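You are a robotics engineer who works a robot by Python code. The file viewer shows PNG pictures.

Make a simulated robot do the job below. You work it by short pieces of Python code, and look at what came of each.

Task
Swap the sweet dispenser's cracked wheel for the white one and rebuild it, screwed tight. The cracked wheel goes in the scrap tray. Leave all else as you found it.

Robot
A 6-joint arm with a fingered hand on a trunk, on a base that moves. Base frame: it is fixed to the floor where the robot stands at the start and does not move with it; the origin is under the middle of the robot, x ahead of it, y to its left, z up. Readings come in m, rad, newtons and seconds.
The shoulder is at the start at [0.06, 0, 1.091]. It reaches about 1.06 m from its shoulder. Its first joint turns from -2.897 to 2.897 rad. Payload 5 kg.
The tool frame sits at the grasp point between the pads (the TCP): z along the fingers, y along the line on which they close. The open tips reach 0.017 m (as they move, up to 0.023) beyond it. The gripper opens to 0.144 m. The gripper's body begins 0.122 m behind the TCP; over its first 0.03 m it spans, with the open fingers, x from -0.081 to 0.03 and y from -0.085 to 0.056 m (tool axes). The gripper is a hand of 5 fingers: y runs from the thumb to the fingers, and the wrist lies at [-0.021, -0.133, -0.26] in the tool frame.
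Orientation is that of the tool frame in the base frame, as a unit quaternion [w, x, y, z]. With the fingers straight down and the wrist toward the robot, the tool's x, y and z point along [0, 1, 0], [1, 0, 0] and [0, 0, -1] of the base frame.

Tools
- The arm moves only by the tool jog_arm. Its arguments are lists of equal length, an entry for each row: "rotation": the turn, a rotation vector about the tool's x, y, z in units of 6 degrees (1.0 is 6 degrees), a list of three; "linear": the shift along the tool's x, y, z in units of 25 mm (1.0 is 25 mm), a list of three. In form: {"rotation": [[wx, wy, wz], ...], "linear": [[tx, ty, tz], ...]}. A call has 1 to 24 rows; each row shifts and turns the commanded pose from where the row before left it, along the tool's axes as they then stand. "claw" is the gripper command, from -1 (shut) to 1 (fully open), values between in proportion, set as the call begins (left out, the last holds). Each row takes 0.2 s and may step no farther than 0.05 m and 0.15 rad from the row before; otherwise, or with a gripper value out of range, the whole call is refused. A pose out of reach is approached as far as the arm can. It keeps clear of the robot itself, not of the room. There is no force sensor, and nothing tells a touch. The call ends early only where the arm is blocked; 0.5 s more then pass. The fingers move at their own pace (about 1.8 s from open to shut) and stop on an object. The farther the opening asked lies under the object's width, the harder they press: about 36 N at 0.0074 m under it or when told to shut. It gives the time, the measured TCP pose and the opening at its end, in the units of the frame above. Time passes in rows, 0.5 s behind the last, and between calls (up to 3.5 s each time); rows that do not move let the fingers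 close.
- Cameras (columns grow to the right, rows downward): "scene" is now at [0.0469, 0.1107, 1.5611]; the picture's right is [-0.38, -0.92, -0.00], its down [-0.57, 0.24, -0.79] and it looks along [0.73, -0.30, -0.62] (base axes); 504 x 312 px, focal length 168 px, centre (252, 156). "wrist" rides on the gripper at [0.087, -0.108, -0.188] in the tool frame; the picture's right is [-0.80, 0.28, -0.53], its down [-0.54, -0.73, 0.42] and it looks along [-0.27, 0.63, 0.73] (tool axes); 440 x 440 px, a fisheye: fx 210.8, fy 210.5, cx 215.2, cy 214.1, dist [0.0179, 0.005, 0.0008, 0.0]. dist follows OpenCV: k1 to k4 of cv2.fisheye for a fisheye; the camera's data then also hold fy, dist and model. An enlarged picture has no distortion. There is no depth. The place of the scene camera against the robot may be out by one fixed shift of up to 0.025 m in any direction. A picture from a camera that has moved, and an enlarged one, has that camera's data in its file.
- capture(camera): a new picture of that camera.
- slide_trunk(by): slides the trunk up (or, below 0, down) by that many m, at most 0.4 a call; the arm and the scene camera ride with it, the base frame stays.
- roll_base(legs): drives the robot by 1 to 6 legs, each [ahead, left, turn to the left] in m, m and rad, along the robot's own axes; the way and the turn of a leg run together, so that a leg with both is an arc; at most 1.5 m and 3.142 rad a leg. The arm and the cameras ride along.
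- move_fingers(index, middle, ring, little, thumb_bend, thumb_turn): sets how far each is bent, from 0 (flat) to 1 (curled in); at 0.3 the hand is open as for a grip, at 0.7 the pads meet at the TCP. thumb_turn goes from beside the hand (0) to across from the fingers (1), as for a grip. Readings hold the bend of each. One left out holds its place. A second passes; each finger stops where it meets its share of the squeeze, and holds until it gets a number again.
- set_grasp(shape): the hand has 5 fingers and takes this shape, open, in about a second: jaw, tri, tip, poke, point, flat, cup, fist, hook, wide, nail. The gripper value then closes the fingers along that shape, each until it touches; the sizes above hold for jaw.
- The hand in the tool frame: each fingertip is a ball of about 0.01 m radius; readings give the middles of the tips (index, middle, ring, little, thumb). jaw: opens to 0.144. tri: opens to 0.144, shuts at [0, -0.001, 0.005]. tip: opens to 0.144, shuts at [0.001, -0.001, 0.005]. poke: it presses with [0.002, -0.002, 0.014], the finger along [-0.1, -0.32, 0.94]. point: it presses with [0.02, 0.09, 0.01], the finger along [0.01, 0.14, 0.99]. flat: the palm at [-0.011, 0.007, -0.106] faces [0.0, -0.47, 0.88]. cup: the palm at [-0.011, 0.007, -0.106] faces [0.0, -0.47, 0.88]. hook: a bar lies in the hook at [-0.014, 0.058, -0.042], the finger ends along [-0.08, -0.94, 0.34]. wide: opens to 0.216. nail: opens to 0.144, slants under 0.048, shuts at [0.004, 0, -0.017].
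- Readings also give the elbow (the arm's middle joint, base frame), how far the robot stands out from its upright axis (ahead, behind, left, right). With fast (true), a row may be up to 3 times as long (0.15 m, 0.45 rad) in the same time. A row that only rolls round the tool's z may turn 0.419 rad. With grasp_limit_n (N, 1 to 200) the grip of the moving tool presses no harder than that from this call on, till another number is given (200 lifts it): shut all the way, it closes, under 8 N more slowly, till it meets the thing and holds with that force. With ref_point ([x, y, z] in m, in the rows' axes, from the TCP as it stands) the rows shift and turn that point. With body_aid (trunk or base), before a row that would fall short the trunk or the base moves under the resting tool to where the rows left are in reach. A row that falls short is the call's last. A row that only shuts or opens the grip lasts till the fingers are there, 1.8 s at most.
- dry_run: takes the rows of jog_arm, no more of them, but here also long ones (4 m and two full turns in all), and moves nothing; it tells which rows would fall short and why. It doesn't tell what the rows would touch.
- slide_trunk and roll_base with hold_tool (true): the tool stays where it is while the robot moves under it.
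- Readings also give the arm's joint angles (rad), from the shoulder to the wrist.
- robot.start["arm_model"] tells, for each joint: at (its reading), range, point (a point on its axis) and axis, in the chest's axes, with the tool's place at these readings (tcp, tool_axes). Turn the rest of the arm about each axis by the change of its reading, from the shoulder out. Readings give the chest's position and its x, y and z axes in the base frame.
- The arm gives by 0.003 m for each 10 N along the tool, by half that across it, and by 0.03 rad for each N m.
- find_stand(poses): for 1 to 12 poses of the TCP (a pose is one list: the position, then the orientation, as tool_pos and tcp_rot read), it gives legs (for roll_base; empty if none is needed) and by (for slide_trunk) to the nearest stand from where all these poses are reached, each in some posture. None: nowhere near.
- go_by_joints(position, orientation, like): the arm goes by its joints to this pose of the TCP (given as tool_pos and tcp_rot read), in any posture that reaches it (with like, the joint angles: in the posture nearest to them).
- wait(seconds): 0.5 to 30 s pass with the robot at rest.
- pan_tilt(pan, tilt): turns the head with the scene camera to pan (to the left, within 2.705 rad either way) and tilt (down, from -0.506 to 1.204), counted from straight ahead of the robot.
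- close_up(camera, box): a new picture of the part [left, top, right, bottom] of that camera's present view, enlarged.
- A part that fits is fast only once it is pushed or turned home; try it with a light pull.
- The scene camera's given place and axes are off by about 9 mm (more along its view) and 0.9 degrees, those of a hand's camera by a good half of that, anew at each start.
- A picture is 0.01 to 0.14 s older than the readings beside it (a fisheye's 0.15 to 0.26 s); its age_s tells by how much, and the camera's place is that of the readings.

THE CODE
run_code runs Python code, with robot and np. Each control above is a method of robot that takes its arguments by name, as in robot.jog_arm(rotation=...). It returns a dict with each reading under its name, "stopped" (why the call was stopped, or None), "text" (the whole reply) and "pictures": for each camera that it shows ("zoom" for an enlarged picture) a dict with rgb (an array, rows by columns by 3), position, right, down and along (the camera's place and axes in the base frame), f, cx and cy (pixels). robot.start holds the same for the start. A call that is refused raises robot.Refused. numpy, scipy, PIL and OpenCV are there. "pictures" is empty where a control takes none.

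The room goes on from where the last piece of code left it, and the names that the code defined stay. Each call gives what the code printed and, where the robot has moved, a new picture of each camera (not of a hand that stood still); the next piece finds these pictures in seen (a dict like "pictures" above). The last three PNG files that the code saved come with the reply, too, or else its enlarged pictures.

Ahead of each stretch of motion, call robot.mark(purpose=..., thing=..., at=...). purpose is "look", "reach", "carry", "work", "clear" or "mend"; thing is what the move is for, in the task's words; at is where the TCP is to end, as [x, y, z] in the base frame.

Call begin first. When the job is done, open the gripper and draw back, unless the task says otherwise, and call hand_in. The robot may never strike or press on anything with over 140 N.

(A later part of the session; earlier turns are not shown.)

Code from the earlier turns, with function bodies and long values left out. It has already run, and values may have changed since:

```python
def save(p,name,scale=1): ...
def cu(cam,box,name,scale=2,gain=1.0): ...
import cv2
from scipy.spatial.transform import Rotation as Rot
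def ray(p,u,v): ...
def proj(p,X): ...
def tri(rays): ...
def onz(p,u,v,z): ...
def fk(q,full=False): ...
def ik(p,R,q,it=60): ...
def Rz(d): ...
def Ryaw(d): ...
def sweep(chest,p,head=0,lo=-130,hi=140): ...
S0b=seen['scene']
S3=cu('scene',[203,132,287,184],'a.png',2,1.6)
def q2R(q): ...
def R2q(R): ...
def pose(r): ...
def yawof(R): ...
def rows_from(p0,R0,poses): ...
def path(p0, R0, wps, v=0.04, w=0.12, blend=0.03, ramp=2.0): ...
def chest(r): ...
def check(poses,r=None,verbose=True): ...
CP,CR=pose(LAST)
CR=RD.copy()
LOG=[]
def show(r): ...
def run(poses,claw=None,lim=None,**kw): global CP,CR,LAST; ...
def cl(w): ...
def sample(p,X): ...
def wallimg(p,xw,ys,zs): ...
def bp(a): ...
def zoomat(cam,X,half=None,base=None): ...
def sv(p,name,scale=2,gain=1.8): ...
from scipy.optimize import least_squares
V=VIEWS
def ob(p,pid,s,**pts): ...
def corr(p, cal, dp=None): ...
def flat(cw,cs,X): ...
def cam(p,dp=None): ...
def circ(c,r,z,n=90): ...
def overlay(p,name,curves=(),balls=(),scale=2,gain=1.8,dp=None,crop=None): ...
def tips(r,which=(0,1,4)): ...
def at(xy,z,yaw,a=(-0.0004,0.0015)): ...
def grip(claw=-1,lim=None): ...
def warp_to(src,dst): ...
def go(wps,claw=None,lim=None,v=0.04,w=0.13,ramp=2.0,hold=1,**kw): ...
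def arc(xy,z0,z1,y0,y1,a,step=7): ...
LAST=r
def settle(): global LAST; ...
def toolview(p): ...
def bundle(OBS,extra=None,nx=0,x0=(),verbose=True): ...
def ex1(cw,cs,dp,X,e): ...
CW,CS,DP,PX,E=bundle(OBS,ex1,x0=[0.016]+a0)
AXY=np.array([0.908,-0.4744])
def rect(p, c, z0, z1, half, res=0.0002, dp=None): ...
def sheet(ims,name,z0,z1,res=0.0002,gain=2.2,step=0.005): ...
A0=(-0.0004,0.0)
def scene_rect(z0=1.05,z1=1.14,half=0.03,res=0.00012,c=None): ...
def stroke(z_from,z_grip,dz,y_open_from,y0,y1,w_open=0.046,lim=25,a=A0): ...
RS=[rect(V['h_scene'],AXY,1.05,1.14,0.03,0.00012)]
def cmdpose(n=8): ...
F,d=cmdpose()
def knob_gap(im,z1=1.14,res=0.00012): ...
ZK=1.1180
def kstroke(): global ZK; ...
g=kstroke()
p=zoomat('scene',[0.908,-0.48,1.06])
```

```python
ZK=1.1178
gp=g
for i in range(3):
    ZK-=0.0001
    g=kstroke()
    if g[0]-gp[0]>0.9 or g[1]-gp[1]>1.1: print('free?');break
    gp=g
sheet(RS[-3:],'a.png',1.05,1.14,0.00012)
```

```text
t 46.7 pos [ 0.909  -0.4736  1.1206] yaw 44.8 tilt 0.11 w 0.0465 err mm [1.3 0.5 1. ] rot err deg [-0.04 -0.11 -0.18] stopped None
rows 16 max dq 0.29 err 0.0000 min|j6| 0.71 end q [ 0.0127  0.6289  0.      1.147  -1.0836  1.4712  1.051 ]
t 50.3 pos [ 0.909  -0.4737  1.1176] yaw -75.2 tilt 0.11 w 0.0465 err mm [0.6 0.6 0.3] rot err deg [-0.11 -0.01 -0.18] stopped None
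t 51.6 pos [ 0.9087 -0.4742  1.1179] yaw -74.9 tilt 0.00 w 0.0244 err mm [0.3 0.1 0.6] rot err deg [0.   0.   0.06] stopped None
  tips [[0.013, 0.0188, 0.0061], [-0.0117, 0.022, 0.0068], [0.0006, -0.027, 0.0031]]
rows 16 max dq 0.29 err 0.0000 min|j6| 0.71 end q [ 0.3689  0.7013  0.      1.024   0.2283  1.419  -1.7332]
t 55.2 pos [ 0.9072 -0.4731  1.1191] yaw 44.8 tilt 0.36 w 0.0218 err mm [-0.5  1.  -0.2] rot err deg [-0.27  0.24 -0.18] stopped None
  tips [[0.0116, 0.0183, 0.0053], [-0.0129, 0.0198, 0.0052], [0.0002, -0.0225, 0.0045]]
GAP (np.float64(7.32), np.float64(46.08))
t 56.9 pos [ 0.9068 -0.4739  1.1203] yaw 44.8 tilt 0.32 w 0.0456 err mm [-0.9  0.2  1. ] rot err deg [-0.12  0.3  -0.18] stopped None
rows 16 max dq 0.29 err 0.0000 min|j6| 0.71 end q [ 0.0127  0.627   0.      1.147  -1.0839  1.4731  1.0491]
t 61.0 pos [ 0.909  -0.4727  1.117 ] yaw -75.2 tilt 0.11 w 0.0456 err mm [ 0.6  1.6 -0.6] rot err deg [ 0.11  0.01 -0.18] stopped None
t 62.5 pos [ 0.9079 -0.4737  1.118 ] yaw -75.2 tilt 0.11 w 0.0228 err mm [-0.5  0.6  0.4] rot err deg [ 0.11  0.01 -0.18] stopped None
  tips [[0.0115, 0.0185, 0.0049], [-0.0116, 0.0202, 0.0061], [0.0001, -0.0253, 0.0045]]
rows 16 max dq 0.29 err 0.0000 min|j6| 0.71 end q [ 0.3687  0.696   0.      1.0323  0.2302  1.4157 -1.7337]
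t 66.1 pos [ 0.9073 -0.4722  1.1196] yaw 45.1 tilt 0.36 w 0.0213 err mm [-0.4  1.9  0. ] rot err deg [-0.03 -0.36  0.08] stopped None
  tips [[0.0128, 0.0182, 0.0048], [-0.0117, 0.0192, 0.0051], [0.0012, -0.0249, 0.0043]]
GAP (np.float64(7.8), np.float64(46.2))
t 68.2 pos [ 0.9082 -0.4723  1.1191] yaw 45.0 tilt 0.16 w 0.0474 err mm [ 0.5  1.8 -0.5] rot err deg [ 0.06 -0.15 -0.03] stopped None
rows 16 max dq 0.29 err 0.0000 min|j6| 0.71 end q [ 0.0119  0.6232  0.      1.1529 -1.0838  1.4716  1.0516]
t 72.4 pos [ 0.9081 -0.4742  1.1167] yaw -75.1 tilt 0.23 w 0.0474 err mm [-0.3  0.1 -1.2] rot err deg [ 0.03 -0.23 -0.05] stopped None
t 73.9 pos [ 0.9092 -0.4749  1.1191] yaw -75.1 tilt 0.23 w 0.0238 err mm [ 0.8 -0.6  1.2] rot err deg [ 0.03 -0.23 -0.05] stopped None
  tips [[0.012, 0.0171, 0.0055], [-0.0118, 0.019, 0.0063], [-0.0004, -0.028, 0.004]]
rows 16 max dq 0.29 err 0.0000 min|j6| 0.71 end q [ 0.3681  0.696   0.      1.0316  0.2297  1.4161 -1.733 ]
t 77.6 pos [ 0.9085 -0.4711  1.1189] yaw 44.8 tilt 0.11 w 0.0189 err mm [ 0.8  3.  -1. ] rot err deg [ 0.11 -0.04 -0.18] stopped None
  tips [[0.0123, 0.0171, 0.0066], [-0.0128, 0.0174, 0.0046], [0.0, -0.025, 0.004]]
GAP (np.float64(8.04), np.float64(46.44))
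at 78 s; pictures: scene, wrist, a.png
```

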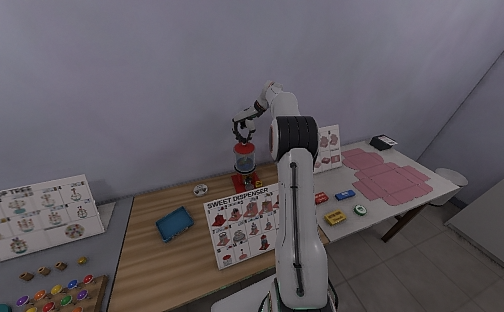

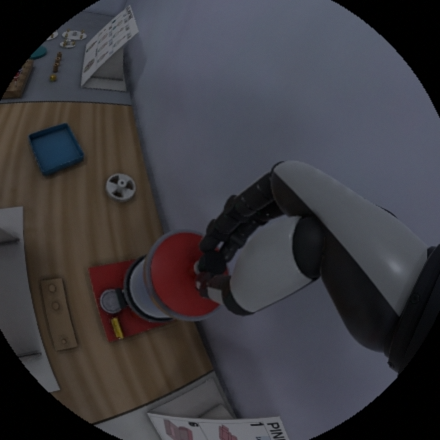

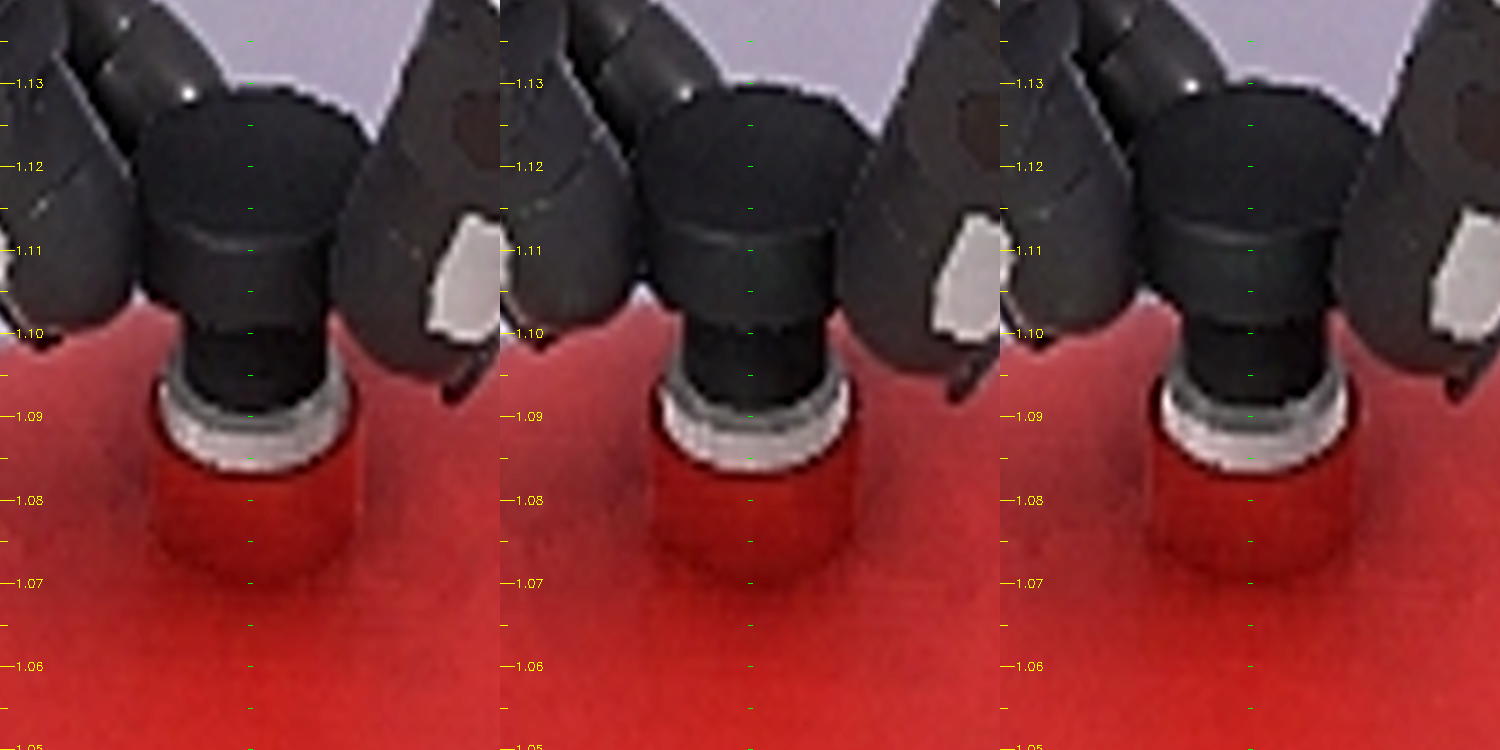

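```python
F,d=cmdpose();print(d.mean(0))
ZK+=0.001
NST=6
gp=g
for i in range(3):
    ZK-=0.00007
    g=kstroke();NST+=1
    if g[0]-gp[0]>0.9 or g[1]-gp[1]>1.1: print('free?');break
    gp=g
print(NST);sheet(RS[-3:],'a.png',1.05,1.14,0.00012)
```

```text
[ 0.586   0.5282 -0.4   ]
t 79.6 pos [ 0.9081 -0.4747  1.1194] yaw 44.8 tilt 0.26 w 0.0476 err mm [ 0.4 -0.6 -0.5] rot err deg [ 0.26  0.02 -0.18] stopped None
rows 16 max dq 0.29 err 0.0000 min|j6| 0.71 end q [ 0.0119  0.6227  0.      1.1504 -1.0843  1.4746  1.0486]
t 83.9 pos [ 0.9081 -0.4748  1.1195] yaw -74.9 tilt 0.11 w 0.0476 err mm [-0.3 -0.5  0.3] rot err deg [0.11 0.01 0.06] stopped None
t 85.6 pos [ 0.9081 -0.4748  1.1197] yaw -74.9 tilt 0.11 w 0.023 err mm [-0.3 -0.5  0.5] rot err deg [0.11 0.01 0.06] stopped None
  tips [[0.0118, 0.0193, 0.005], [-0.0124, 0.0202, 0.006], [0.0006, -0.0253, 0.0043]]
rows 16 max dq 0.28 err 0.0000 min|j6| 0.72 end q [ 0.3687  0.696   0.      1.0284  0.2279  1.4197 -1.7326]
t 89.3 pos [ 0.9068 -0.4735  1.1207] yaw 44.7 tilt 0.23 w 0.0206 err mm [-0.9  0.6 -0.5] rot err deg [ 0.21 -0.09 -0.28] stopped None
  tips [[0.0132, 0.0178, 0.0052], [-0.0122, 0.0188, 0.0047], [0.0008, -0.0228, 0.0035]]
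GAP (np.float64(8.16), np.float64(46.92))
t 91.4 pos [ 0.9076 -0.4733  1.1198] yaw 44.8 tilt 0.23 w 0.0447 err mm [-0.1  0.8 -1.4] rot err deg [ 0.21 -0.09 -0.18] stopped None
rows 16 max dq 0.28 err 0.0000 min|j6| 0.72 end q [ 0.0119  0.6225  0.      1.1498 -1.0845  1.4753  1.0478]
t 95.7 pos [ 0.9098 -0.4736  1.1201] yaw -74.9 tilt 0.23 w 0.0447 err mm [1.4 0.7 0.5] rot err deg [0.23 0.03 0.06] stopped None
t 97.4 pos [ 0.9098 -0.4732  1.1199] yaw -74.9 tilt 0.23 w 0.0224 err mm [1.4 1.1 0.3] rot err deg [0.23 0.03 0.06] stopped None
  tips [[0.0118, 0.0177, 0.0046], [-0.0127, 0.0196, 0.0049], [0.0003, -0.0235, 0.0036]]
rows 16 max dq 0.28 err 0.0000 min|j6| 0.72 end q [ 0.369   0.6957  0.      1.0281  0.2275  1.4205 -1.7327]
t 101.0 pos [ 0.9078 -0.4728  1.121 ] yaw 45.0 tilt 0.32 w 0.02 err mm [ 0.1  1.3 -0.6] rot err deg [-0.3  -0.12 -0.03] stopped None
  tips [[0.0127, 0.0178, 0.0053], [-0.0124, 0.02, 0.0055], [0.002, -0.0221, 0.0043]]
GAP (np.float64(8.76), np.float64(47.4))
t 103.4 pos [ 0.9072 -0.4726  1.1217] yaw 44.8 tilt 0.11 w 0.0465 err mm [-0.5  1.5  0.1] rot err deg [ 0.11 -0.04 -0.18] stopped None
rows 16 max dq 0.28 err 0.0000 min|j6| 0.72 end q [ 0.0119  0.6224  0.      1.1492 -1.0846  1.4761  1.047 ]
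t 107.1 pos [ 0.9096 -0.4723  1.1207] yaw -75.4 tilt 0.34 w 0.0465 err mm [1.2 2.  0.8] rot err deg [ 0.04 -0.34 -0.41] stopped None
t 109.3 pos [ 0.9097 -0.4721  1.1203] yaw -75.2 tilt 0.16 w 0.0239 err mm [1.3 2.2 0.4] rot err deg [ 0.13 -0.1  -0.18] stopped None
  tips [[0.0124, 0.0194, 0.0052], [-0.0119, 0.022, 0.0051], [0.0001, -0.0213, 0.0046]]
rows 16 max dq 0.28 err 0.0000 min|j6| 0.72 end q [ 0.3694  0.6963  0.      1.0263  0.2269  1.4219 -1.7327]
t 113.0 pos [ 0.9062 -0.4736  1.1203] yaw 44.8 tilt 0.26 w 0.0239 err mm [-1.5  0.5 -1.6] rot err deg [-0.17  0.19 -0.18] stopped None
  tips [[0.0136, 0.0189, 0.005], [-0.0129, 0.021, 0.0045], [0.0001, -0.0213, 0.0046]]
GAP (np.float64(9.12), np.float64(47.52))
9
at 113 s; pictures: scene, wrist, a.png
```

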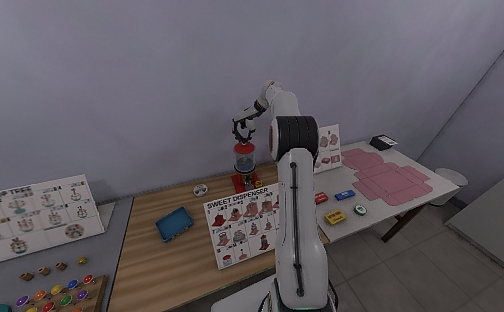

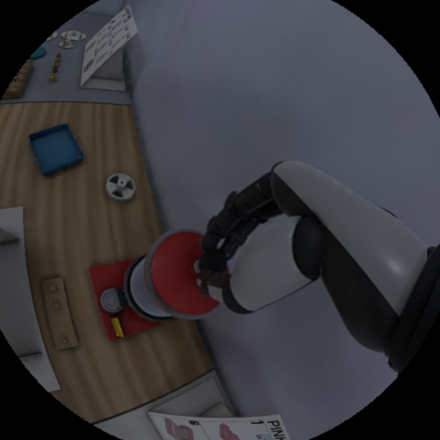

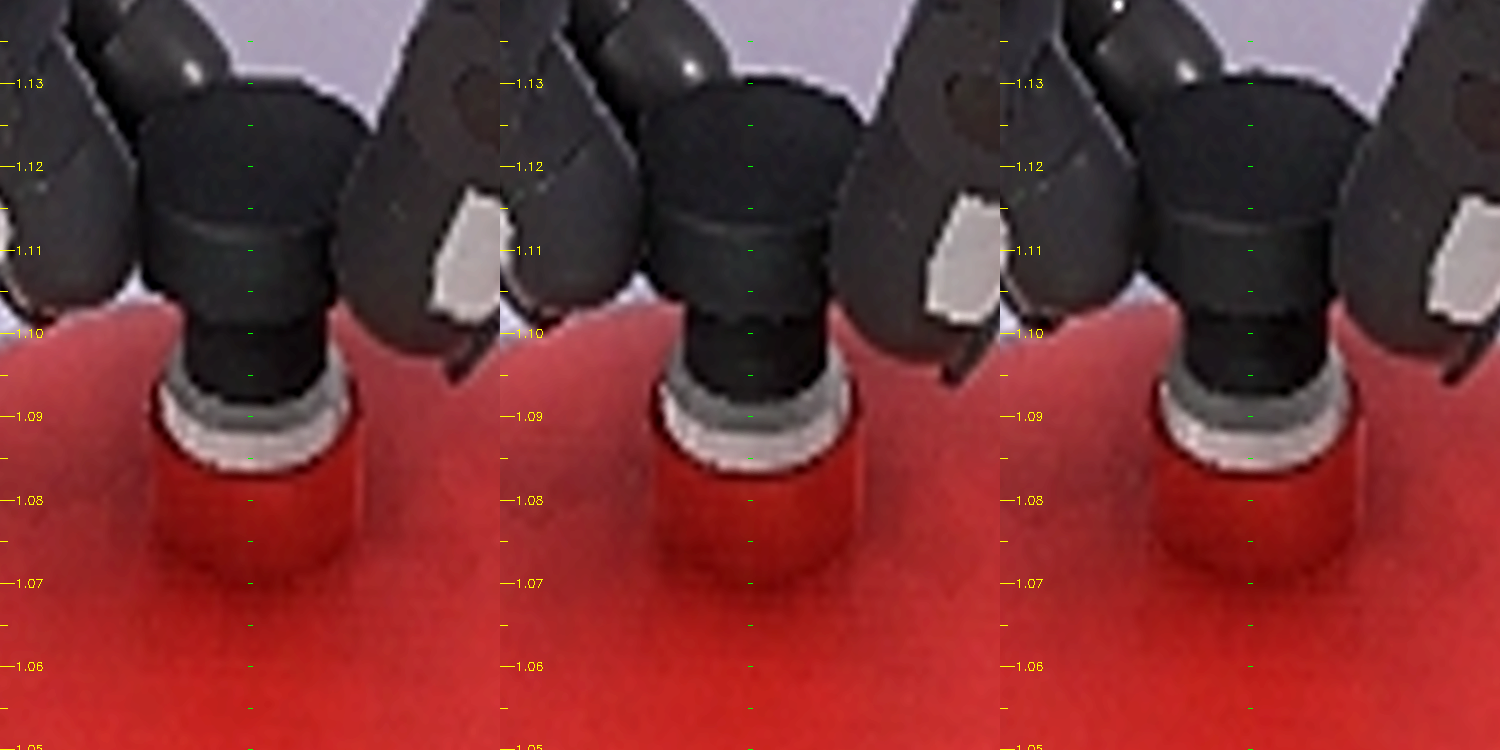

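```python
F,d=cmdpose();print(d.mean(0))
ZK+=0.0007
gp=g
for i in range(3):
    ZK-=0.00007
    g=kstroke();NST+=1
    if g[0]-gp[0]>0.9 or g[1]-gp[1]>1.1: print('free?');break
    gp=g
print(NST);sheet(RS[-3:],'a.png',1.05,1.14,0.00012)
```

```text
[ 0.2599  0.9746 -0.605 ]
t 115.3 pos [ 0.9082 -0.4722  1.1199] yaw 44.8 tilt 0.23 w 0.0444 err mm [ 0.5  1.9 -2. ] rot err deg [-0.21  0.09 -0.18] stopped None
rows 16 max dq 0.28 err 0.0000 min|j6| 0.72 end q [ 0.0119  0.622   0.      1.1473 -1.085   1.4784  1.0447]
t 119.0 pos [ 0.9091 -0.473   1.1191] yaw -75.1 tilt 0.46 w 0.0444 err mm [ 0.7  1.3 -1.8] rot err deg [ 0.06 -0.45 -0.05] stopped None
t 121.0 pos [ 0.9093 -0.4714  1.1193] yaw -74.8 tilt 0.11 w 0.0208 err mm [ 0.9  2.9 -1.6] rot err deg [ 0.01 -0.11  0.17] stopped None
  tips [[0.0123, 0.019, 0.0058], [-0.0127, 0.0219, 0.0046], [-0.0001, -0.0229, 0.0044]]
rows 16 max dq 0.28 err 0.0000 min|j6| 0.72 end q [ 0.3695  0.6957  0.      1.0248  0.2257  1.4241 -1.7323]
t 124.6 pos [ 0.9064 -0.4741  1.1196] yaw 45.0 tilt 0.11 w 0.0197 err mm [-1.3  0.  -3.3] rot err deg [-0.04 -0.11 -0.03] stopped None
  tips [[0.0134, 0.0181, 0.0051], [-0.0121, 0.0212, 0.0055], [0.0021, -0.0223, 0.0039]]
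GAP (np.float64(9.24), np.float64(48.0))
t 127.0 pos [ 0.9092 -0.4725  1.1214] yaw 45.0 tilt 0.23 w 0.0458 err mm [ 1.5  1.6 -1.5] rot err deg [ 0.21 -0.09 -0.03] stopped None
rows 16 max dq 0.28 err 0.0000 min|j6| 0.72 end q [ 0.0118  0.6286  0.      1.1389 -1.0854  1.4804  1.0428]
t 130.7 pos [ 0.9087 -0.4724  1.1185] yaw -75.3 tilt 0.26 w 0.0458 err mm [ 0.3  1.9 -2.7] rot err deg [ 0.24 -0.08 -0.3 ] stopped None
t 132.5 pos [ 0.9094 -0.4709  1.1192] yaw -75.1 tilt 0.26 w 0.0216 err mm [ 1.   3.4 -2. ] rot err deg [ 0.08  0.24 -0.05] stopped None
  tips [[0.0129, 0.0191, 0.0051], [-0.013, 0.0218, 0.0071], [0.0007, -0.0222, 0.004]]
rows 16 max dq 0.28 err 0.0000 min|j6| 0.72 end q [ 0.3678  0.7005  0.      1.0177  0.2242  1.4252 -1.73  ]
t 136.1 pos [ 0.906  -0.473   1.1205] yaw 45.0 tilt 0.36 w 0.0203 err mm [-1.7  1.1 -2.7] rot err deg [-0.24 -0.27 -0.03] stopped None
  tips [[0.0126, 0.0177, 0.0051], [-0.0124, 0.0214, 0.0061], [0.0019, -0.0228, 0.0046]]
GAP (np.float64(9.96), np.float64(48.24))
t 137.8 pos [ 0.908  -0.4726  1.1209] yaw 44.8 tilt 0.26 w 0.0468 err mm [ 0.3  1.5 -2.3] rot err deg [ 0.17 -0.19 -0.18] stopped None
rows 16 max dq 0.28 err 0.0000 min|j6| 0.73 end q [ 0.0138  0.628   0.      1.1357 -1.0853  1.4826  1.038 ]
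t 141.5 pos [ 0.9111 -0.4731  1.1192] yaw -75.3 tilt 0.23 w 0.0469 err mm [ 2.7  1.2 -2.4] rot err deg [-0.23 -0.03 -0.3 ] stopped None
t 143.8 pos [ 0.9111 -0.4727  1.1187] yaw -75.2 tilt 0.11 w 0.0234 err mm [ 2.7  1.6 -2.9] rot err deg [-0.11 -0.01 -0.18] stopped None
  tips [[0.0125, 0.018, 0.0044], [-0.0132, 0.0208, 0.0049], [-0.0005, -0.024, 0.0041]]
rows 16 max dq 0.28 err 0.0000 min|j6| 0.72 end q [ 0.3688  0.7022  0.      1.013   0.2226  1.4287 -1.7301]
t 147.4 pos [ 0.9069 -0.4722  1.1189] yaw 44.8 tilt 0.23 w 0.0209 err mm [-0.8  1.9 -4.7] rot err deg [ 0.09  0.21 -0.18] stopped None
  tips [[0.0121, 0.017, 0.0059], [-0.0132, 0.0208, 0.0049], [0.0007, -0.0223, 0.0037]]
GAP (np.float64(9.24), np.float64(48.48))
12
at 147 s; pictures: scene, wrist, a.png
```

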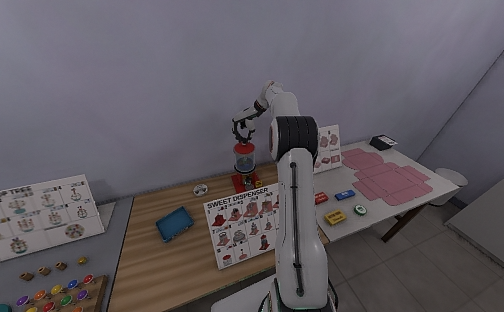

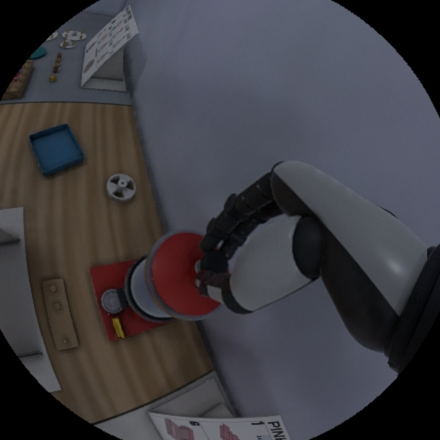

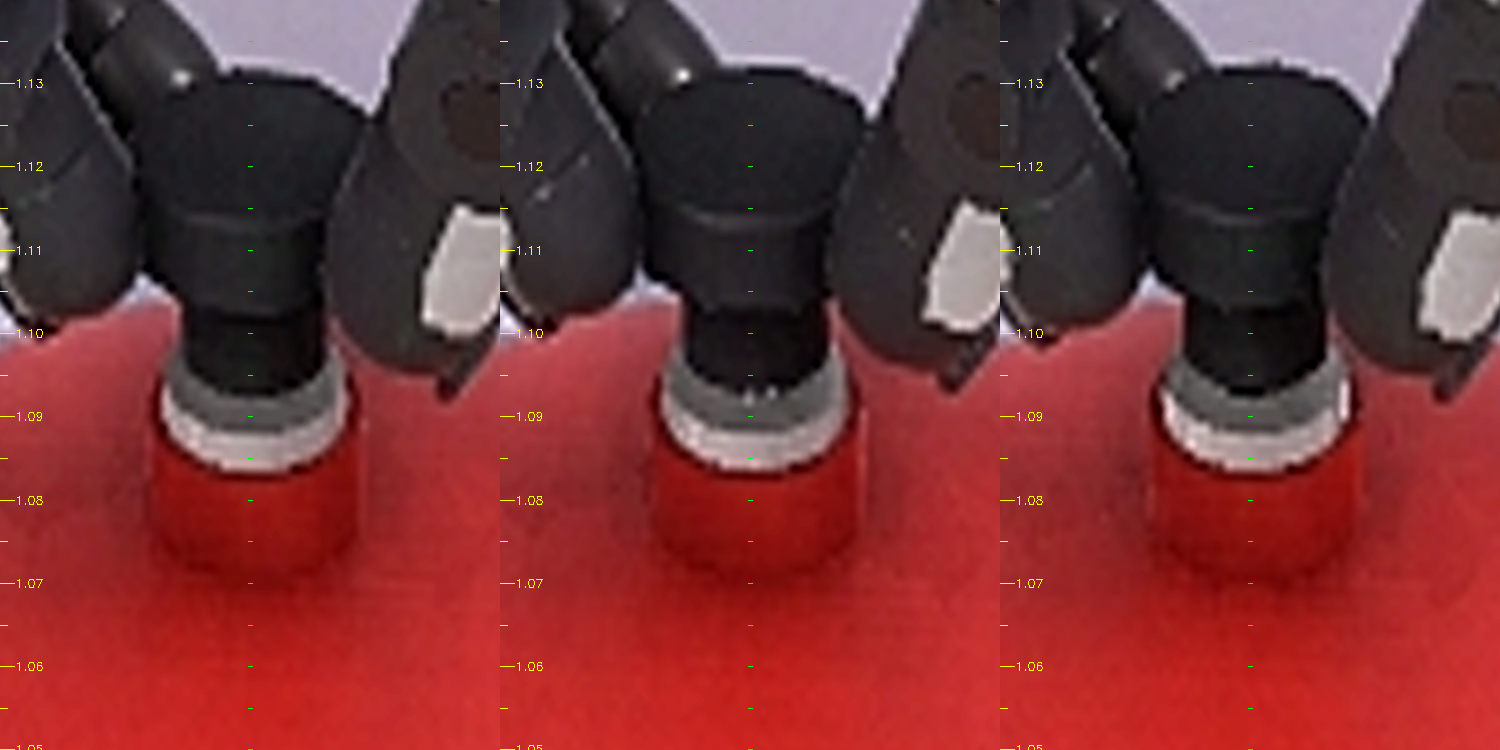

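```python
import time
KEY='fingertips at the last pose, as now bent (base frame)'
def dry(rot,lin):
    o=robot.dry_run(rotation=[list(np.array(x,float)/6) for x in rot],linear=[list(np.array(x,float)/0.025) for x in lin])
    return o
t0=time.time()
o=dry([[0,0,0]],[[0,0,0]]);print(o['text'],time.time()-t0)
o=dry([[0,0,90],[0,0,90]],[[0,0,0]]*2);print(o['text'],time.time()-t0)
o=dry([[90,0,0],[90,0,0]],[[0,0,0]]*2);print(o['text'],time.time()-t0)
o=dry([[0,0,0]],[[0,-0.3,0]]);print(o['text'],time.time()-t0)
```

```text
every row is in reach
fingertips at the last pose, as now bent (base frame): [[0.912, -0.452, 1.115], [0.932, -0.467, 1.116], [0.929, -0.502, 1.214], [0.939, -0.515, 1.221], [0.891, -0.488, 1.117]] 0.1920487880706787
would fall short: row 2 (row 2: the arm is stretched; short by 0.002 m and 0.367 rad; no clear posture reaches the last pose from here; it does with the base 0.2 m ahead and 0.0 to the left; it does with the tool turned by [0.0, -0.524, 0.0] rad about the base axes; with body_aid the robot looks for a place from which the rows are in reach)
fingertips at the last pose, as now bent (base frame): [[0.905, -0.493, 1.115], [0.884, -0.478, 1.116], [0.888, -0.444, 1.214], [0.877, -0.43, 1.221], [0.925, -0.457, 1.117]] 0.9101383686065674
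would fall short: row 1, 2 (row 1: the arm is stretched; short by 0.002 m and 1.134 rad; no clear posture reaches the last pose from here; it does with the base 0.424 m ahead and 0.424 to the left and the trunk moved by -0.3; with body_aid the robot looks for a place from which the rows are in reach)
fingertips at the last pose, as now bent (base frame): [[0.888, -0.476, 1.127], [0.903, -0.497, 1.126], [0.937, -0.493, 1.028], [0.951, -0.504, 1.021], [0.924, -0.456, 1.125]] 2.3717267513275146
every row is in reach
fingertips at the last pose, as now bent (base frame): [[0.7, -0.664, 1.115], [0.72, -0.679, 1.116], [0.717, -0.714, 1.214], [0.727, -0.727, 1.221], [0.679, -0.7, 1.117]] 2.6283040046691895
at 147 s; pictures: scene, wrist
```

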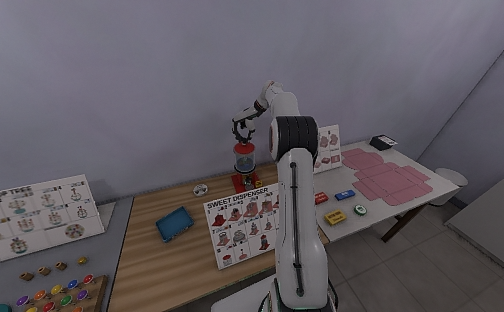

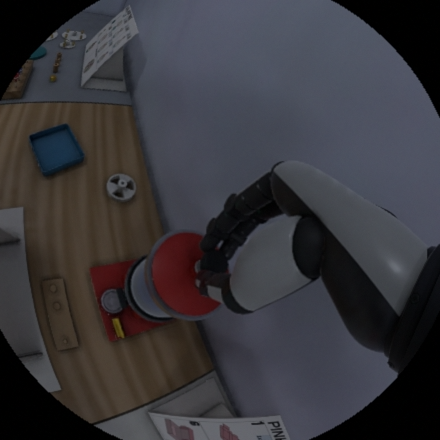

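```python
DRYS=[([0,0,0],[0,0,0]),([0,0,179.9],[0.0003,0.0002,0.0004]),([179.9,0,0],[0.0006,-0.0004,0.0002]),([0,179.9,0],[-0.0003,0.0005,0.0007]),
      ([0,0,0],[0,-1.0004,0.0003]),([0,0,0],[1.0002,0,0.0006])]
def sync(apply=True,verbose=True):
    global CP,CR,FT
    obs=[]
    for rv,t in DRYS:
        o=dry([[0,0,0],list(np.array(rv)/2),list(np.array(rv)/2)],[t,[0,0,0],[0,0,0]])
        obs.append((Rot.from_rotvec(np.radians(rv)).as_matrix(),np.array(t),np.array(o[KEY])))
    def f(x):
        R=Rot.from_rotvec(x[3:6]).as_matrix()@CR;ft=x[6:].reshape(5,3)
        return np.concatenate([((CP+x[:3])+(t+ft@Rr.T)@R.T-F).ravel() for Rr,t,F in obs])
    s=least_squares(f,np.r_[np.zeros(6),np.ravel(LAST['fingertips'])])
    FT=s.x[6:].reshape(5,3)
    p=CP+s.x[:3];R=Rot.from_rotvec(s.x[3:6]).as_matrix()@CR
    if verbose: print('  sync: shift mm',np.round(s.x[:3]*1000,2),'turn deg',np.round(np.degrees(s.x[3:6]),2),'rms %.2f'%(np.sqrt(np.mean(s.fun**2))*1000),'-> ',p,'yaw %.2f'%yawof(R),'reading-start mm',np.round((pose(LAST)[0]-p)*1000,1))
    if apply: CP,CR=p,R
t0=time.time();sync();print(time.time()-t0);print(FT,np.array(LAST['fingertips']))
sync()
```

```text
sync: shift mm [ 0.56  1.53 -2.25] turn deg [ 0.05 -0.02 -0.01] rms 0.24 ->  [ 0.9083 -0.4726  1.1213] yaw 44.99 reading-start mm [-1.4  0.4 -2.4]
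4.595786094665527
[[ 0.012   0.017   0.0061]
 [-0.013   0.0212  0.0051]
 [-0.0351 -0.0061 -0.0929]
 [-0.0519 -0.008  -0.0999]
 [ 0.001  -0.0229  0.0041]] [[ 0.0121  0.017   0.0059]
 [-0.0132  0.0208  0.0049]
 [-0.035  -0.0066 -0.0932]
 [-0.0524 -0.0084 -0.0998]
 [ 0.0007 -0.0223  0.0037]]
  sync: shift mm [ 0. -0. -0.] turn deg [ 0.  0. -0.] rms 0.24 ->  [ 0.9083 -0.4726  1.1213] yaw 44.99 reading-start mm [-1.4  0.4 -2.4]
at 147 s; pictures: scene, wrist
```

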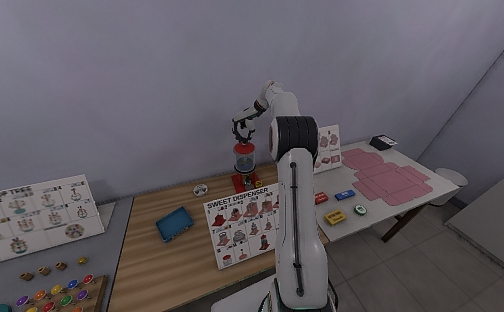

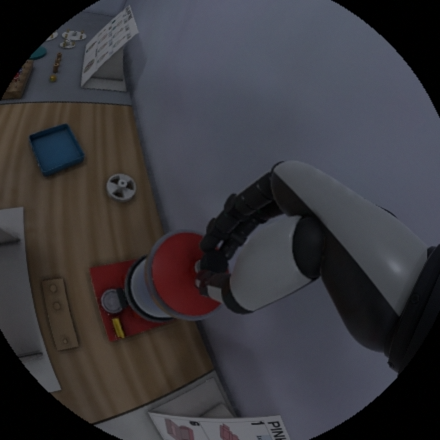

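```python
_run=run
def run(poses,claw=None,lim=None,**kw):
    r=_run(poses,claw,lim,**kw);sync();return r
def kstroke():
    r=stroke(CP[2],1.1178+NST*0.000333,0.0025,45,-75,45)
    p,im=scene_rect();RS.append(im);g=knob_gap(im);print('GAP',g);return g
g=kstroke();NST+=1
print(NST);sheet(RS[-3:],'a.png',1.05,1.14,0.00012)
```

```text
t 149.9 pos [ 0.9104 -0.4734  1.1217] yaw 44.8 tilt 0.11 w 0.0455 err mm [ 2.1 -0.8  0.4] rot err deg [-0.01  0.12 -0.16] stopped None
  sync: shift mm [ 0.14 -0.04 -0.  ] turn deg [-0.01  0.01 -0.  ] rms 0.26 ->  [ 0.9084 -0.4726  1.1213] yaw 44.98 reading-start mm [ 2.  -0.8  0.4]
rows 16 max dq 0.28 err 0.0000 min|j6| 0.72 end q [ 0.0131  0.6264  0.      1.139  -1.0853  1.4814  1.04  ]
t 153.6 pos [ 0.9075 -0.4732  1.1214] yaw -75.1 tilt 0.26 w 0.0455 err mm [-0.9  1.1 -0.4] rot err deg [-0.21 -0.14 -0.05] stopped None
  sync: shift mm [ 0.51 -0.04 -0.46] turn deg [ 0.01 -0.02 -0.04] rms 0.22 ->  [ 0.9089 -0.4743  1.1213] yaw -75.04 reading-start mm [-1.4  1.1  0.1]
t 154.9 pos [ 0.9091 -0.4737  1.1198] yaw -74.9 tilt 0.23 w 0.0247 err mm [ 0.2  0.6 -1.5] rot err deg [-0.24 -0.01  0.1 ] stopped None
  sync: shift mm [ 0.01 -0.01 -0.  ] turn deg [-0.  0.  0.] rms 0.23 ->  [ 0.9089 -0.4743  1.1213] yaw -75.04 reading-start mm [ 0.2  0.6 -1.5]
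  tips [[0.0118, 0.0202, 0.006], [-0.0124, 0.0227, 0.0045], [-0.0001, -0.0266, 0.0055]]
rows 16 max dq 0.28 err 0.0000 min|j6| 0.72 end q [ 0.369   0.7012  0.      1.0133  0.2217  1.4301 -1.7304]
t 158.6 pos [ 0.9068 -0.4739  1.1241] yaw 45.2 tilt 0.16 w 0.0228 err mm [-0.9  0.2 -0.2] rot err deg [ 0.06 -0.15  0.18] stopped None
  sync: shift mm [-0.6   0.34  0.53] turn deg [-0.03  0.02 -0.01] rms 0.25 ->  [ 0.9071 -0.4738  1.1248] yaw 44.99 reading-start mm [-0.3 -0.1 -0.7]
  tips [[0.0128, 0.0192, 0.0048], [-0.0137, 0.0208, 0.0055], [0.0002, -0.0229, 0.0038]]
GAP (np.float64(13.68), np.float64(52.56))
13
at 159 s; pictures: scene, wrist, a.png
```

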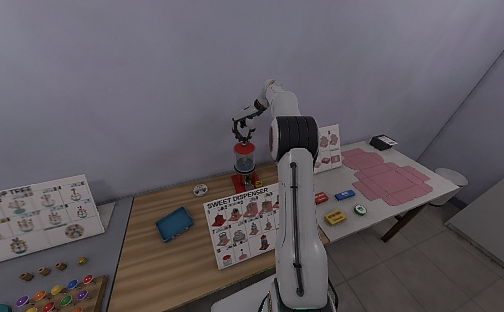

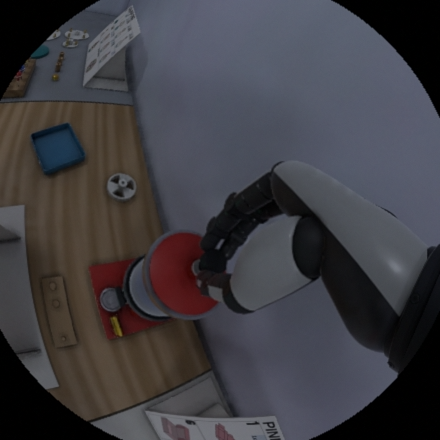

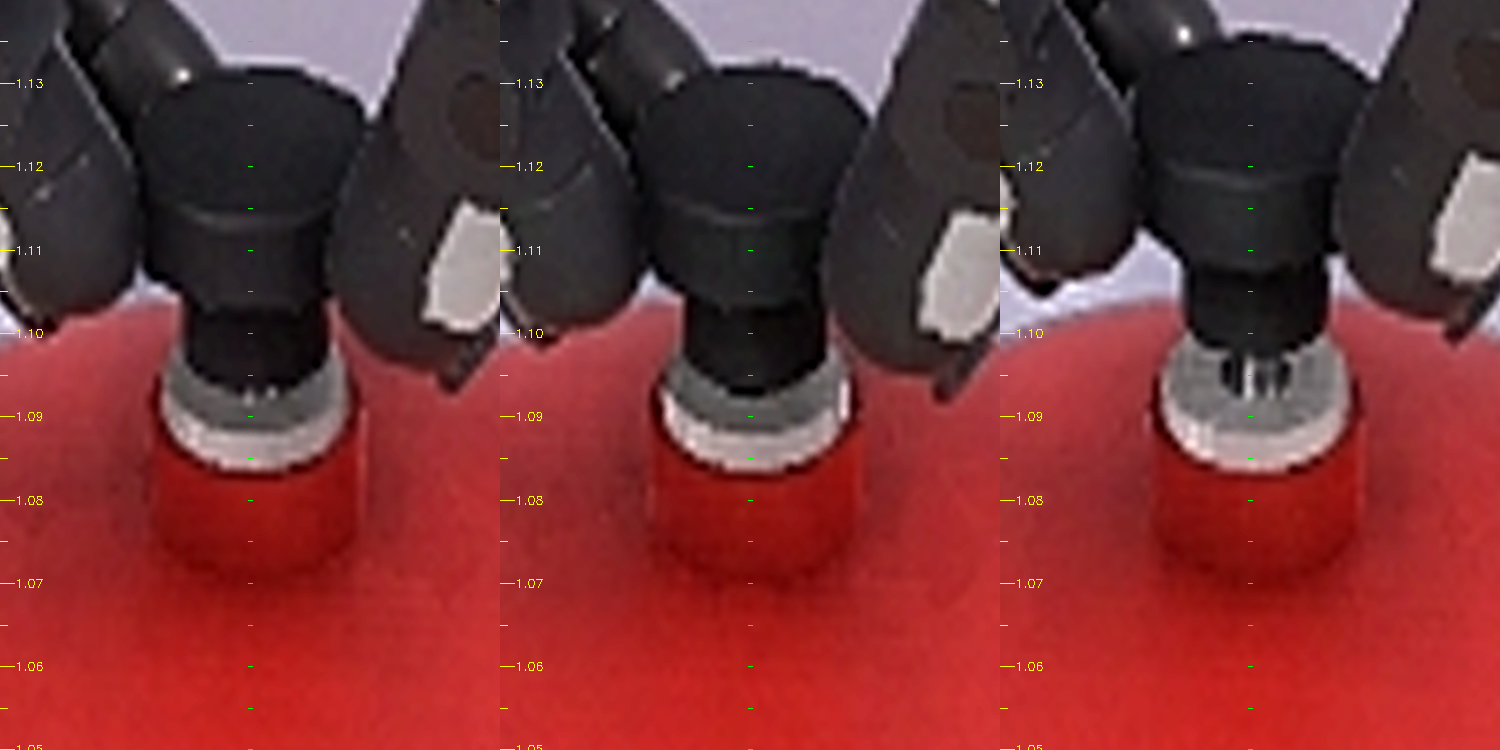

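```python
ZT=0.8055
q=cam(V['h_tray'],DP['Wh'])
TRAY=np.array([onz(q,u/2,v/2,ZT+0.022) for u,v in [(268,392),(632,377),(800,607),(466,672)]]);print('tray',TRAY,TRAY.mean(0))
q=cam(S0b,DP['Sb']);print('card TR',onz(q,298,177,1.064),'TL',PX['cTL'])
def seg_pts(a,b,n): return a+np.outer(np.linspace(0,1,n),b-a)
CARD=np.vstack([seg_pts(np.array([0.618,-0.201,1.064])*(1-s)+s*np.array([0.47,-0.195,0.81]),np.array([0.598,-0.62,1.064])*(1-s)+s*np.array([0.45,-0.615,0.81]),30) for s in np.linspace(0,1,16)])
CYL={'disp':(AXY,0.068,1.10)}
def body(p,R,q,r=None):
    c,Rc=chest(r or LAST);_,_,pts,axs=fk(q,True);P=pts@Rc.T+c
    S=[(x,0.06) for x in seg_pts(P[2],P[3],3)]+[(x,0.05) for x in seg_pts(P[3],P[4],8)]+[(x,0.05) for x in seg_pts(P[4],P[5],3)]
    T=[([-0.021,-0.133,-0.26],0.05),([-0.021,-0.06,-0.165],0.045),([-0.021,-0.03,-0.13],0.045),([-0.05,0.0,-0.115],0.035),([0.005,0.015,-0.115],0.03),([-0.06,0.035,-0.09],0.022),([-0.06,-0.01,-0.085],0.018),([0,-0.055,-0.09],0.03),([0.087,-0.108,-0.195],0.035)]
    return S+[(p+R@np.array(x),rr) for x,rr in T]
def clear(poses,qs,skip=()):
    out={}
    for (p,R),q in zip(poses,qs):
        B=body(p,R,q);X=np.array([b[0] for b in B]);rr=np.array([b[1] for b in B])
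        d={'card':(np.linalg.norm(X[:,None]-CARD[None],axis=2).min(1)-rr).min(),'wall':((1.022+0.0416*(X[:,1]+0.48))-X[:,0]-rr).min()}
        for k,(c,r0,zt) in CYL.items():
            if k in skip: continue
            d[k]=(np.hypot(np.maximum(np.linalg.norm(X[:,:2]-c,axis=1)-r0,0),np.maximum(X[:,2]-zt,0))-rr).min()
        for k in d: out[k]=min(out.get(k,9),d[k])
    return {k:round(float(v),3) for k,v in out.items()}
def trial(wps,p0=None,**kw):
    pp=path(*(p0 or (CP,CR)),wps,**kw);mx,me,m6,qs=check(pp,verbose=False)
    return 'rows %d dq %.2f err %.4f j6 %.2f'%(len(pp),mx,me,m6),clear(pp,qs),np.round(qs[-1],2)
for nm,xy,z in [('A',(0.93,-0.31),0.83),('B',(0.81,-0.31),0.83),('B2',(0.80,-0.21),0.83),('wheel',(0.926,-0.19),0.83),('C',(0.92,-0.06),0.84),('C2',(0.92,0.08),0.91),('D',(0.56,-0.03),0.91),('tray',(0.755,-0.035),0.84),('E',(0.76,0.11),0.84)]:
    for yaw in (-60,-40,-20,0,30,60):
        print(nm,yaw,*trial([at(AXY,1.16,45,A0),at(xy,1.16,yaw,A0),at(xy,z,yaw,A0)]))
```

```text
tray [[ 0.6675  0.0079  0.8275]
 [ 0.7863  0.0527  0.8275]
 [ 0.8355 -0.0852  0.8275]
 [ 0.716  -0.1303  0.8275]] [ 0.7513 -0.0387  0.8275]
card TR [ 0.6023 -0.6243  1.064 ] TL [ 0.6178 -0.2012  1.0639]
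A -60 rows 26 dq 0.25 err 0.0000 j6 0.82 {'card': 0.119, 'wall': 0.025, 'disp': 0.015} [-0.21  0.98  0.    1.28 -1.13  1.    1.57]
A -40 rows 23 dq 0.25 err 0.0000 j6 0.66 {'card': 0.11, 'wall': 0.025, 'disp': 0.007} [-0.17  0.89  0.    1.46 -1.17  0.66  1.5 ]
A -20 rows 20 dq 0.26 err 0.0000 j6 0.35 {'card': 0.104, 'wall': 0.025, 'disp': 0.012} [-0.1   0.84  0.    1.56 -1.16  0.35  1.34]
A 0 rows 17 dq 0.27 err 0.0000 j6 0.10 {'card': 0.105, 'wall': 0.024, 'disp': 0.014} [-0.02  0.84  0.    1.57 -0.14  0.1   0.11]
A 30 rows 15 dq 0.15 err 0.0000 j6 0.49 {'card': 0.121, 'wall': 0.016, 'disp': -0.007} [ 0.08  0.9   0.    1.44  0.86  0.49 -1.58]
A 60 rows 15 dq 0.09 err 0.0000 j6 1.01 {'card': 0.132, 'wall': 0.008, 'disp': -0.05} [ 0.14  1.06  0.    1.13  0.55  1.01 -1.98]
B -60 rows 26 dq 0.26 err 0.0000 j6 0.75 {'card': 0.053, 'wall': 0.025, 'disp': 0.078} [-0.26  0.73  0.    1.78 -1.26  0.86  1.91]
B -40 rows 23 dq 0.28 err 0.0000 j6 0.59 {'card': 0.033, 'wall': 0.025, 'disp': 0.056} [-0.21  0.66  0.    1.92 -1.49  0.59  1.94]
B -20 rows 20 dq 0.30 err 0.0000 j6 0.32 {'card': 0.019, 'wall': 0.025, 'disp': 0.039} [-0.12  0.62  0.    2.   -1.88  0.33  2.11]
B 0 rows 17 dq 1.08 err 0.0000 j6 0.02 {'card': 0.02, 'wall': 0.025, 'disp': 0.032} [-0.02  0.61  0.    2.01  0.14 -0.15 -0.05]
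B 30 rows 15 dq 0.19 err 0.0000 j6 0.42 {'card': 0.027, 'wall': 0.025, 'disp': 0.039} [ 0.1   0.66  0.    1.9   1.4   0.42 -2.14]
B 60 rows 15 dq 0.13 err 0.0000 j6 0.84 {'card': 0.037, 'wall': 0.025, 'disp': 0.028} [ 0.17  0.78  0.    1.68  0.81  0.84 -2.25]
B2 -60 rows 26 dq 0.29 err 0.0000 j6 0.75 {'card': 0.077, 'wall': 0.025, 'disp': 0.104} [-0.43  0.77  0.    1.69 -1.18  1.    1.9 ]
B2 -40 rows 23 dq 0.30 err 0.0000 j6 0.72 {'card': 0.041, 'wall': 0.025, 'disp': 0.104} [-0.4   0.7   0.    1.84 -1.36  0.72  1.91]
B2 -20 rows 20 dq 0.33 err 0.0000 j6 0.45 {'card': 0.009, 'wall': 0.025, 'disp': 0.104} [-0.33  0.64  0.    1.95 -1.65  0.45  1.99]
B2 0 rows 18 dq 0.53 err 0.0000 j6 0.16 {'card': 0.006, 'wall': 0.025, 'disp': 0.103} [-0.24  0.62  0.    2.   -2.28  0.21  2.37]
B2 30 rows 18 dq 0.29 err 0.0000 j6 0.29 {'card': 0.015, 'wall': 0.025, 'disp': 0.103} [-0.1   0.65  0.    1.94  1.68  0.3  -2.19]
B2 60 rows 18 dq 0.12 err 0.0000 j6 0.70 {'card': 0.023, 'wall': 0.025, 'disp': 0.091} [-0.01  0.74  0.    1.75  0.96  0.7  -2.18]
wheel -60 rows 26 dq 0.26 err 0.0000 j6 0.82 {'card': 0.118, 'wall': 0.025, 'disp': 0.104} [-0.38  1.07  0.    1.11 -1.11  1.19  1.55]
wheel -40 rows 23 dq 0.28 err 0.0000 j6 0.82 {'card': 0.109, 'wall': 0.025, 'disp': 0.104} [-0.35  0.96  0.    1.33 -1.13  0.84  1.5 ]
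wheel -20 rows 20 dq 0.29 err 0.0000 j6 0.51 {'card': 0.097, 'wall': 0.025, 'disp': 0.104} [-0.29  0.89  0.    1.47 -1.15  0.51  1.39]
wheel 0 rows 18 dq 0.29 err 0.0000 j6 0.21 {'card': 0.098, 'wall': 0.025, 'disp': 0.103} [-0.22  0.86  0.    1.53 -0.88  0.21  0.94]
wheel 30 rows 18 dq 0.14 err 0.0000 j6 0.36 {'card': 0.115, 'wall': 0.024, 'disp': 0.1} [-0.11  0.9   0.    1.45  0.84  0.36 -1.33]
wheel 60 rows 18 dq 0.09 err 0.0000 j6 0.86 {'card': 0.132, 'wall': 0.017, 'disp': 0.043} [-0.04  1.03  0.    1.19  0.63  0.86 -1.84]
C -60 rows 26 dq 0.78 err 0.5229 j6 0.81 {'card': -0.011, 'wall': 0.025, 'disp': 0.103} [-0.53  2.06  0.    0.03 -2.14  2.86 -0.31]
C -40 rows 23 dq 0.30 err 0.0000 j6 0.82 {'card': 0.147, 'wall': 0.025, 'disp': 0.103} [-0.53  1.08  0.    1.07 -1.08  1.08  1.41]
C -20 rows 21 dq 0.29 err 0.0000 j6 0.72 {'card': 0.134, 'wall': 0.025, 'disp': 0.103} [-0.49  0.98  0.    1.27 -1.06  0.72  1.31]
C 0 rows 21 dq 0.23 err 0.0000 j6 0.40 {'card': 0.117, 'wall': 0.025, 'disp': 0.103} [-0.42  0.92  0.    1.37 -0.91  0.4   1.02]
C 30 rows 21 dq 0.12 err 0.0000 j6 0.29 {'card': 0.112, 'wall': 0.025, 'disp': 0.103} [-0.31  0.93  0.    1.36  0.46  0.29 -0.76]
C 60 rows 21 dq 0.09 err 0.0000 j6 0.76 {'card': 0.128, 'wall': 0.025, 'disp': 0.103} [-0.23  1.05  0.    1.13  0.61  0.76 -1.59]
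C2 -60 rows 24 dq 0.50 err 0.0883 j6 0.82 {'card': 0.123, 'wall': 0.025, 'disp': 0.104} [-0.7   1.51  0.    0.08 -1.24  2.    1.1 ]
C2 -40 rows 22 dq 0.47 err 0.0423 j6 0.83 {'card': 0.14, 'wall': 0.025, 'disp': 0.104} [-0.69  1.4   0.    0.28 -1.13  1.62  1.01]
C2 -20 rows 22 dq 0.52 err 0.0147 j6 0.84 {'card': 0.19, 'wall': 0.025, 'disp': 0.104} [-0.66  1.13  0.    0.79 -0.98  1.12  1.03]
C2 0 rows 22 dq 0.20 err 0.0000 j6 0.76 {'card': 0.199, 'wall': 0.025, 'disp': 0.104} [-0.6   1.01  0.    1.01 -0.79  0.76  0.8 ]
C2 30 rows 22 dq 0.13 err 0.0000 j6 0.52 {'card': 0.181, 'wall': 0.025, 'disp': 0.104} [-0.51  0.98  0.    1.07 -0.1   0.52 -0.17]
C2 60 rows 22 dq 0.36 err 0.0020 j6 0.85 {'card': 0.155, 'wall': 0.025, 'disp': 0.104} [-0.42  1.11  0.    0.84  0.34  0.85 -1.19]
D -60 rows 24 dq 0.37 err 0.0000 j6 0.69 {'card': 0.097, 'wall': 0.025, 'disp': 0.104} [-0.99  0.48  0.    1.94 -1.01  1.33  2.07]
D -40 rows 23 dq 0.36 err 0.0000 j6 0.69 {'card': 0.083, 'wall': 0.025, 'disp': 0.103} [-1.01  0.39  0.    2.1  -1.13  1.11  2.01]
D -20 rows 23 dq 0.32 err 0.0000 j6 0.69 {'card': 0.08, 'wall': 0.025, 'disp': 0.103} [-0.99  0.3   0.    2.24 -1.28  0.86  1.97]
D 0 rows 23 dq 0.28 err 0.0000 j6 0.60 {'card': 0.089, 'wall': 0.025, 'disp': 0.103} [-0.92  0.22  0.    2.36 -1.49  0.6   1.96]
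D 30 rows 23 dq 0.86 err 0.0000 j6 0.16 {'card': 0.092, 'wall': 0.025, 'disp': 0.103} [-0.74  0.16  0.    2.45 -2.28  0.19  2.37]
D 60 rows 23 dq 0.35 err 0.0000 j6 0.34 {'card': 0.078, 'wall': 0.025, 'disp': 0.103} [-0.54  0.2   0.    2.38  1.58  0.34 -2.18]
tray -60 rows 26 dq 0.33 err 0.0000 j6 0.74 {'card': 0.126, 'wall': 0.025, 'disp': 0.103} [-0.72  0.88  0.    1.45 -1.09  1.28  1.86]
tray -40 rows 23 dq 0.35 err 0.0000 j6 0.73 {'card': 0.131, 'wall': 0.025, 'disp': 0.103} [-0.71  0.78  0.    1.64 -1.18  0.98  1.83]
tray -20 rows 22 dq 0.32 err 0.0000 j6 0.69 {'card': 0.133, 'wall': 0.025, 'disp': 0.104} [-0.67  0.7   0.    1.8  -1.34  0.69  1.82]
tray 0 rows 22 dq 0.27 err 0.0000 j6 0.40 {'card': 0.097, 'wall': 0.025, 'disp': 0.104} [-0.6   0.65  0.    1.9  -1.58  0.4   1.87]
tray 30 rows 22 dq 1.57 err 0.0000 j6 0.06 {'card': 0.044, 'wall': 0.025, 'disp': 0.104} [-0.46  0.63  0.    1.93  2.61  0.09 -2.7 ]
tray 60 rows 22 dq 0.15 err 0.0000 j6 0.48 {'card': 0.05, 'wall': 0.025, 'disp': 0.104} [-0.35  0.7   0.    1.8   1.18  0.48 -1.99]
E -60 rows 26 dq 0.41 err 0.0000 j6 0.75 {'card': 0.218, 'wall': 0.025, 'disp': 0.103} [-0.87  1.21  0.    0.82 -1.12  1.67  1.61]
E -40 rows 25 dq 0.32 err 0.0000 j6 0.74 {'card': 0.216, 'wall': 0.025, 'disp': 0.104} [-0.87  1.04  0.    1.15 -1.11  1.28  1.61]
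E -20 rows 25 dq 0.28 err 0.0000 j6 0.74 {'card': 0.215, 'wall': 0.025, 'disp': 0.104} [-0.85  0.92  0.    1.37 -1.14  0.94  1.58]
E 0 rows 25 dq 0.23 err 0.0000 j6 0.61 {'card': 0.215, 'wall': 0.025, 'disp': 0.104} [-0.8   0.84  0.    1.53 -1.19  0.61  1.5 ]
E 30 rows 25 dq 0.22 err 0.0000 j6 0.15 {'card': 0.165, 'wall': 0.025, 'disp': 0.104} [-0.68  0.79  0.    1.62 -0.87  0.15  0.92]
E 60 rows 25 dq 0.14 err 0.0000 j6 0.38 {'card': 0.137, 'wall': 0.025, 'disp': 0.104} [-0.57  0.84  0.    1.53  0.92  0.38 -1.48]
at 159 s; pictures: none, as the robot has not moved
```

```python
def topview(p,x0,x1,y0,y1,z,res=0.0005,dp=None,q=None):
    q=q or cam(p,dp)
    Y,X=np.meshgrid(np.arange(y1,y0,-res),np.arange(x1,x0,-res))
    uv=proj(q,np.stack([X.ravel(),Y.ravel(),np.full(X.size,z)],1)).astype(np.float32)-.5
    return cv2.remap(np.asarray(p['rgb']),uv[:,0].reshape(X.shape),uv[:,1].reshape(X.shape),cv2.INTER_CUBIC)
def bpf(a):
    a=np.log(a.astype(np.float32).mean(2)+1);a=cv2.GaussianBlur(a,(0,0),2)-cv2.GaussianBlur(a,(0,0),12);a=a[15:-15,15:-15];return (a-a.mean())/a.std()
for z in np.arange(0.798,0.813,0.001):
    a=[bpf(topview(V[k],0.79,0.87,-0.21,-0.15,z,dp=DP[d])) for k,d in(('e_wheel','We'),('g_wheel','Wg'),('h_wheel','Wh'))]
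    b=[bpf(topview(V[k],0.735,0.785,-0.375,-0.33,z,dp=DP[d])) for k,d in(('e_base','We'),('g_base','Wg'),('h_base','Wh'))]
    print('%.3f'%z,np.round([(a[0]*a[2]).mean(),(a[1]*a[2]).mean(),(b[0]*b[2]).mean(),(b[1]*b[2]).mean()],3))
H=PX['hub']
overlay(V['h_wheel'],'a.png',[circ(H,0.0115,H[2],40),circ(H,0.038,H[2]-0.015),circ(H,0.038,ZT),circ(H,0.004,H[2],16)],dp=DP['Wh'])
```

```text
0.798 [0.005 0.081 0.824 0.88 ]
0.799 [0.006 0.094 0.864 0.904]
0.800 [0.007 0.105 0.901 0.923]
0.801 [0.008 0.12  0.928 0.939]
0.802 [0.009 0.131 0.945 0.947]
0.803 [0.01  0.144 0.949 0.949]
0.804 [0.011 0.154 0.941 0.944]
0.805 [0.012 0.165 0.919 0.932]
0.806 [0.013 0.175 0.886 0.913]
0.807 [0.013 0.184 0.845 0.891]
0.808 [0.014 0.19  0.799 0.863]
0.809 [0.014 0.196 0.751 0.834]
0.810 [0.014 0.203 0.699 0.801]
0.811 [0.014 0.204 0.646 0.767]
0.812 [0.013 0.208 0.592 0.732]
at 159 s; pictures: a.png
```

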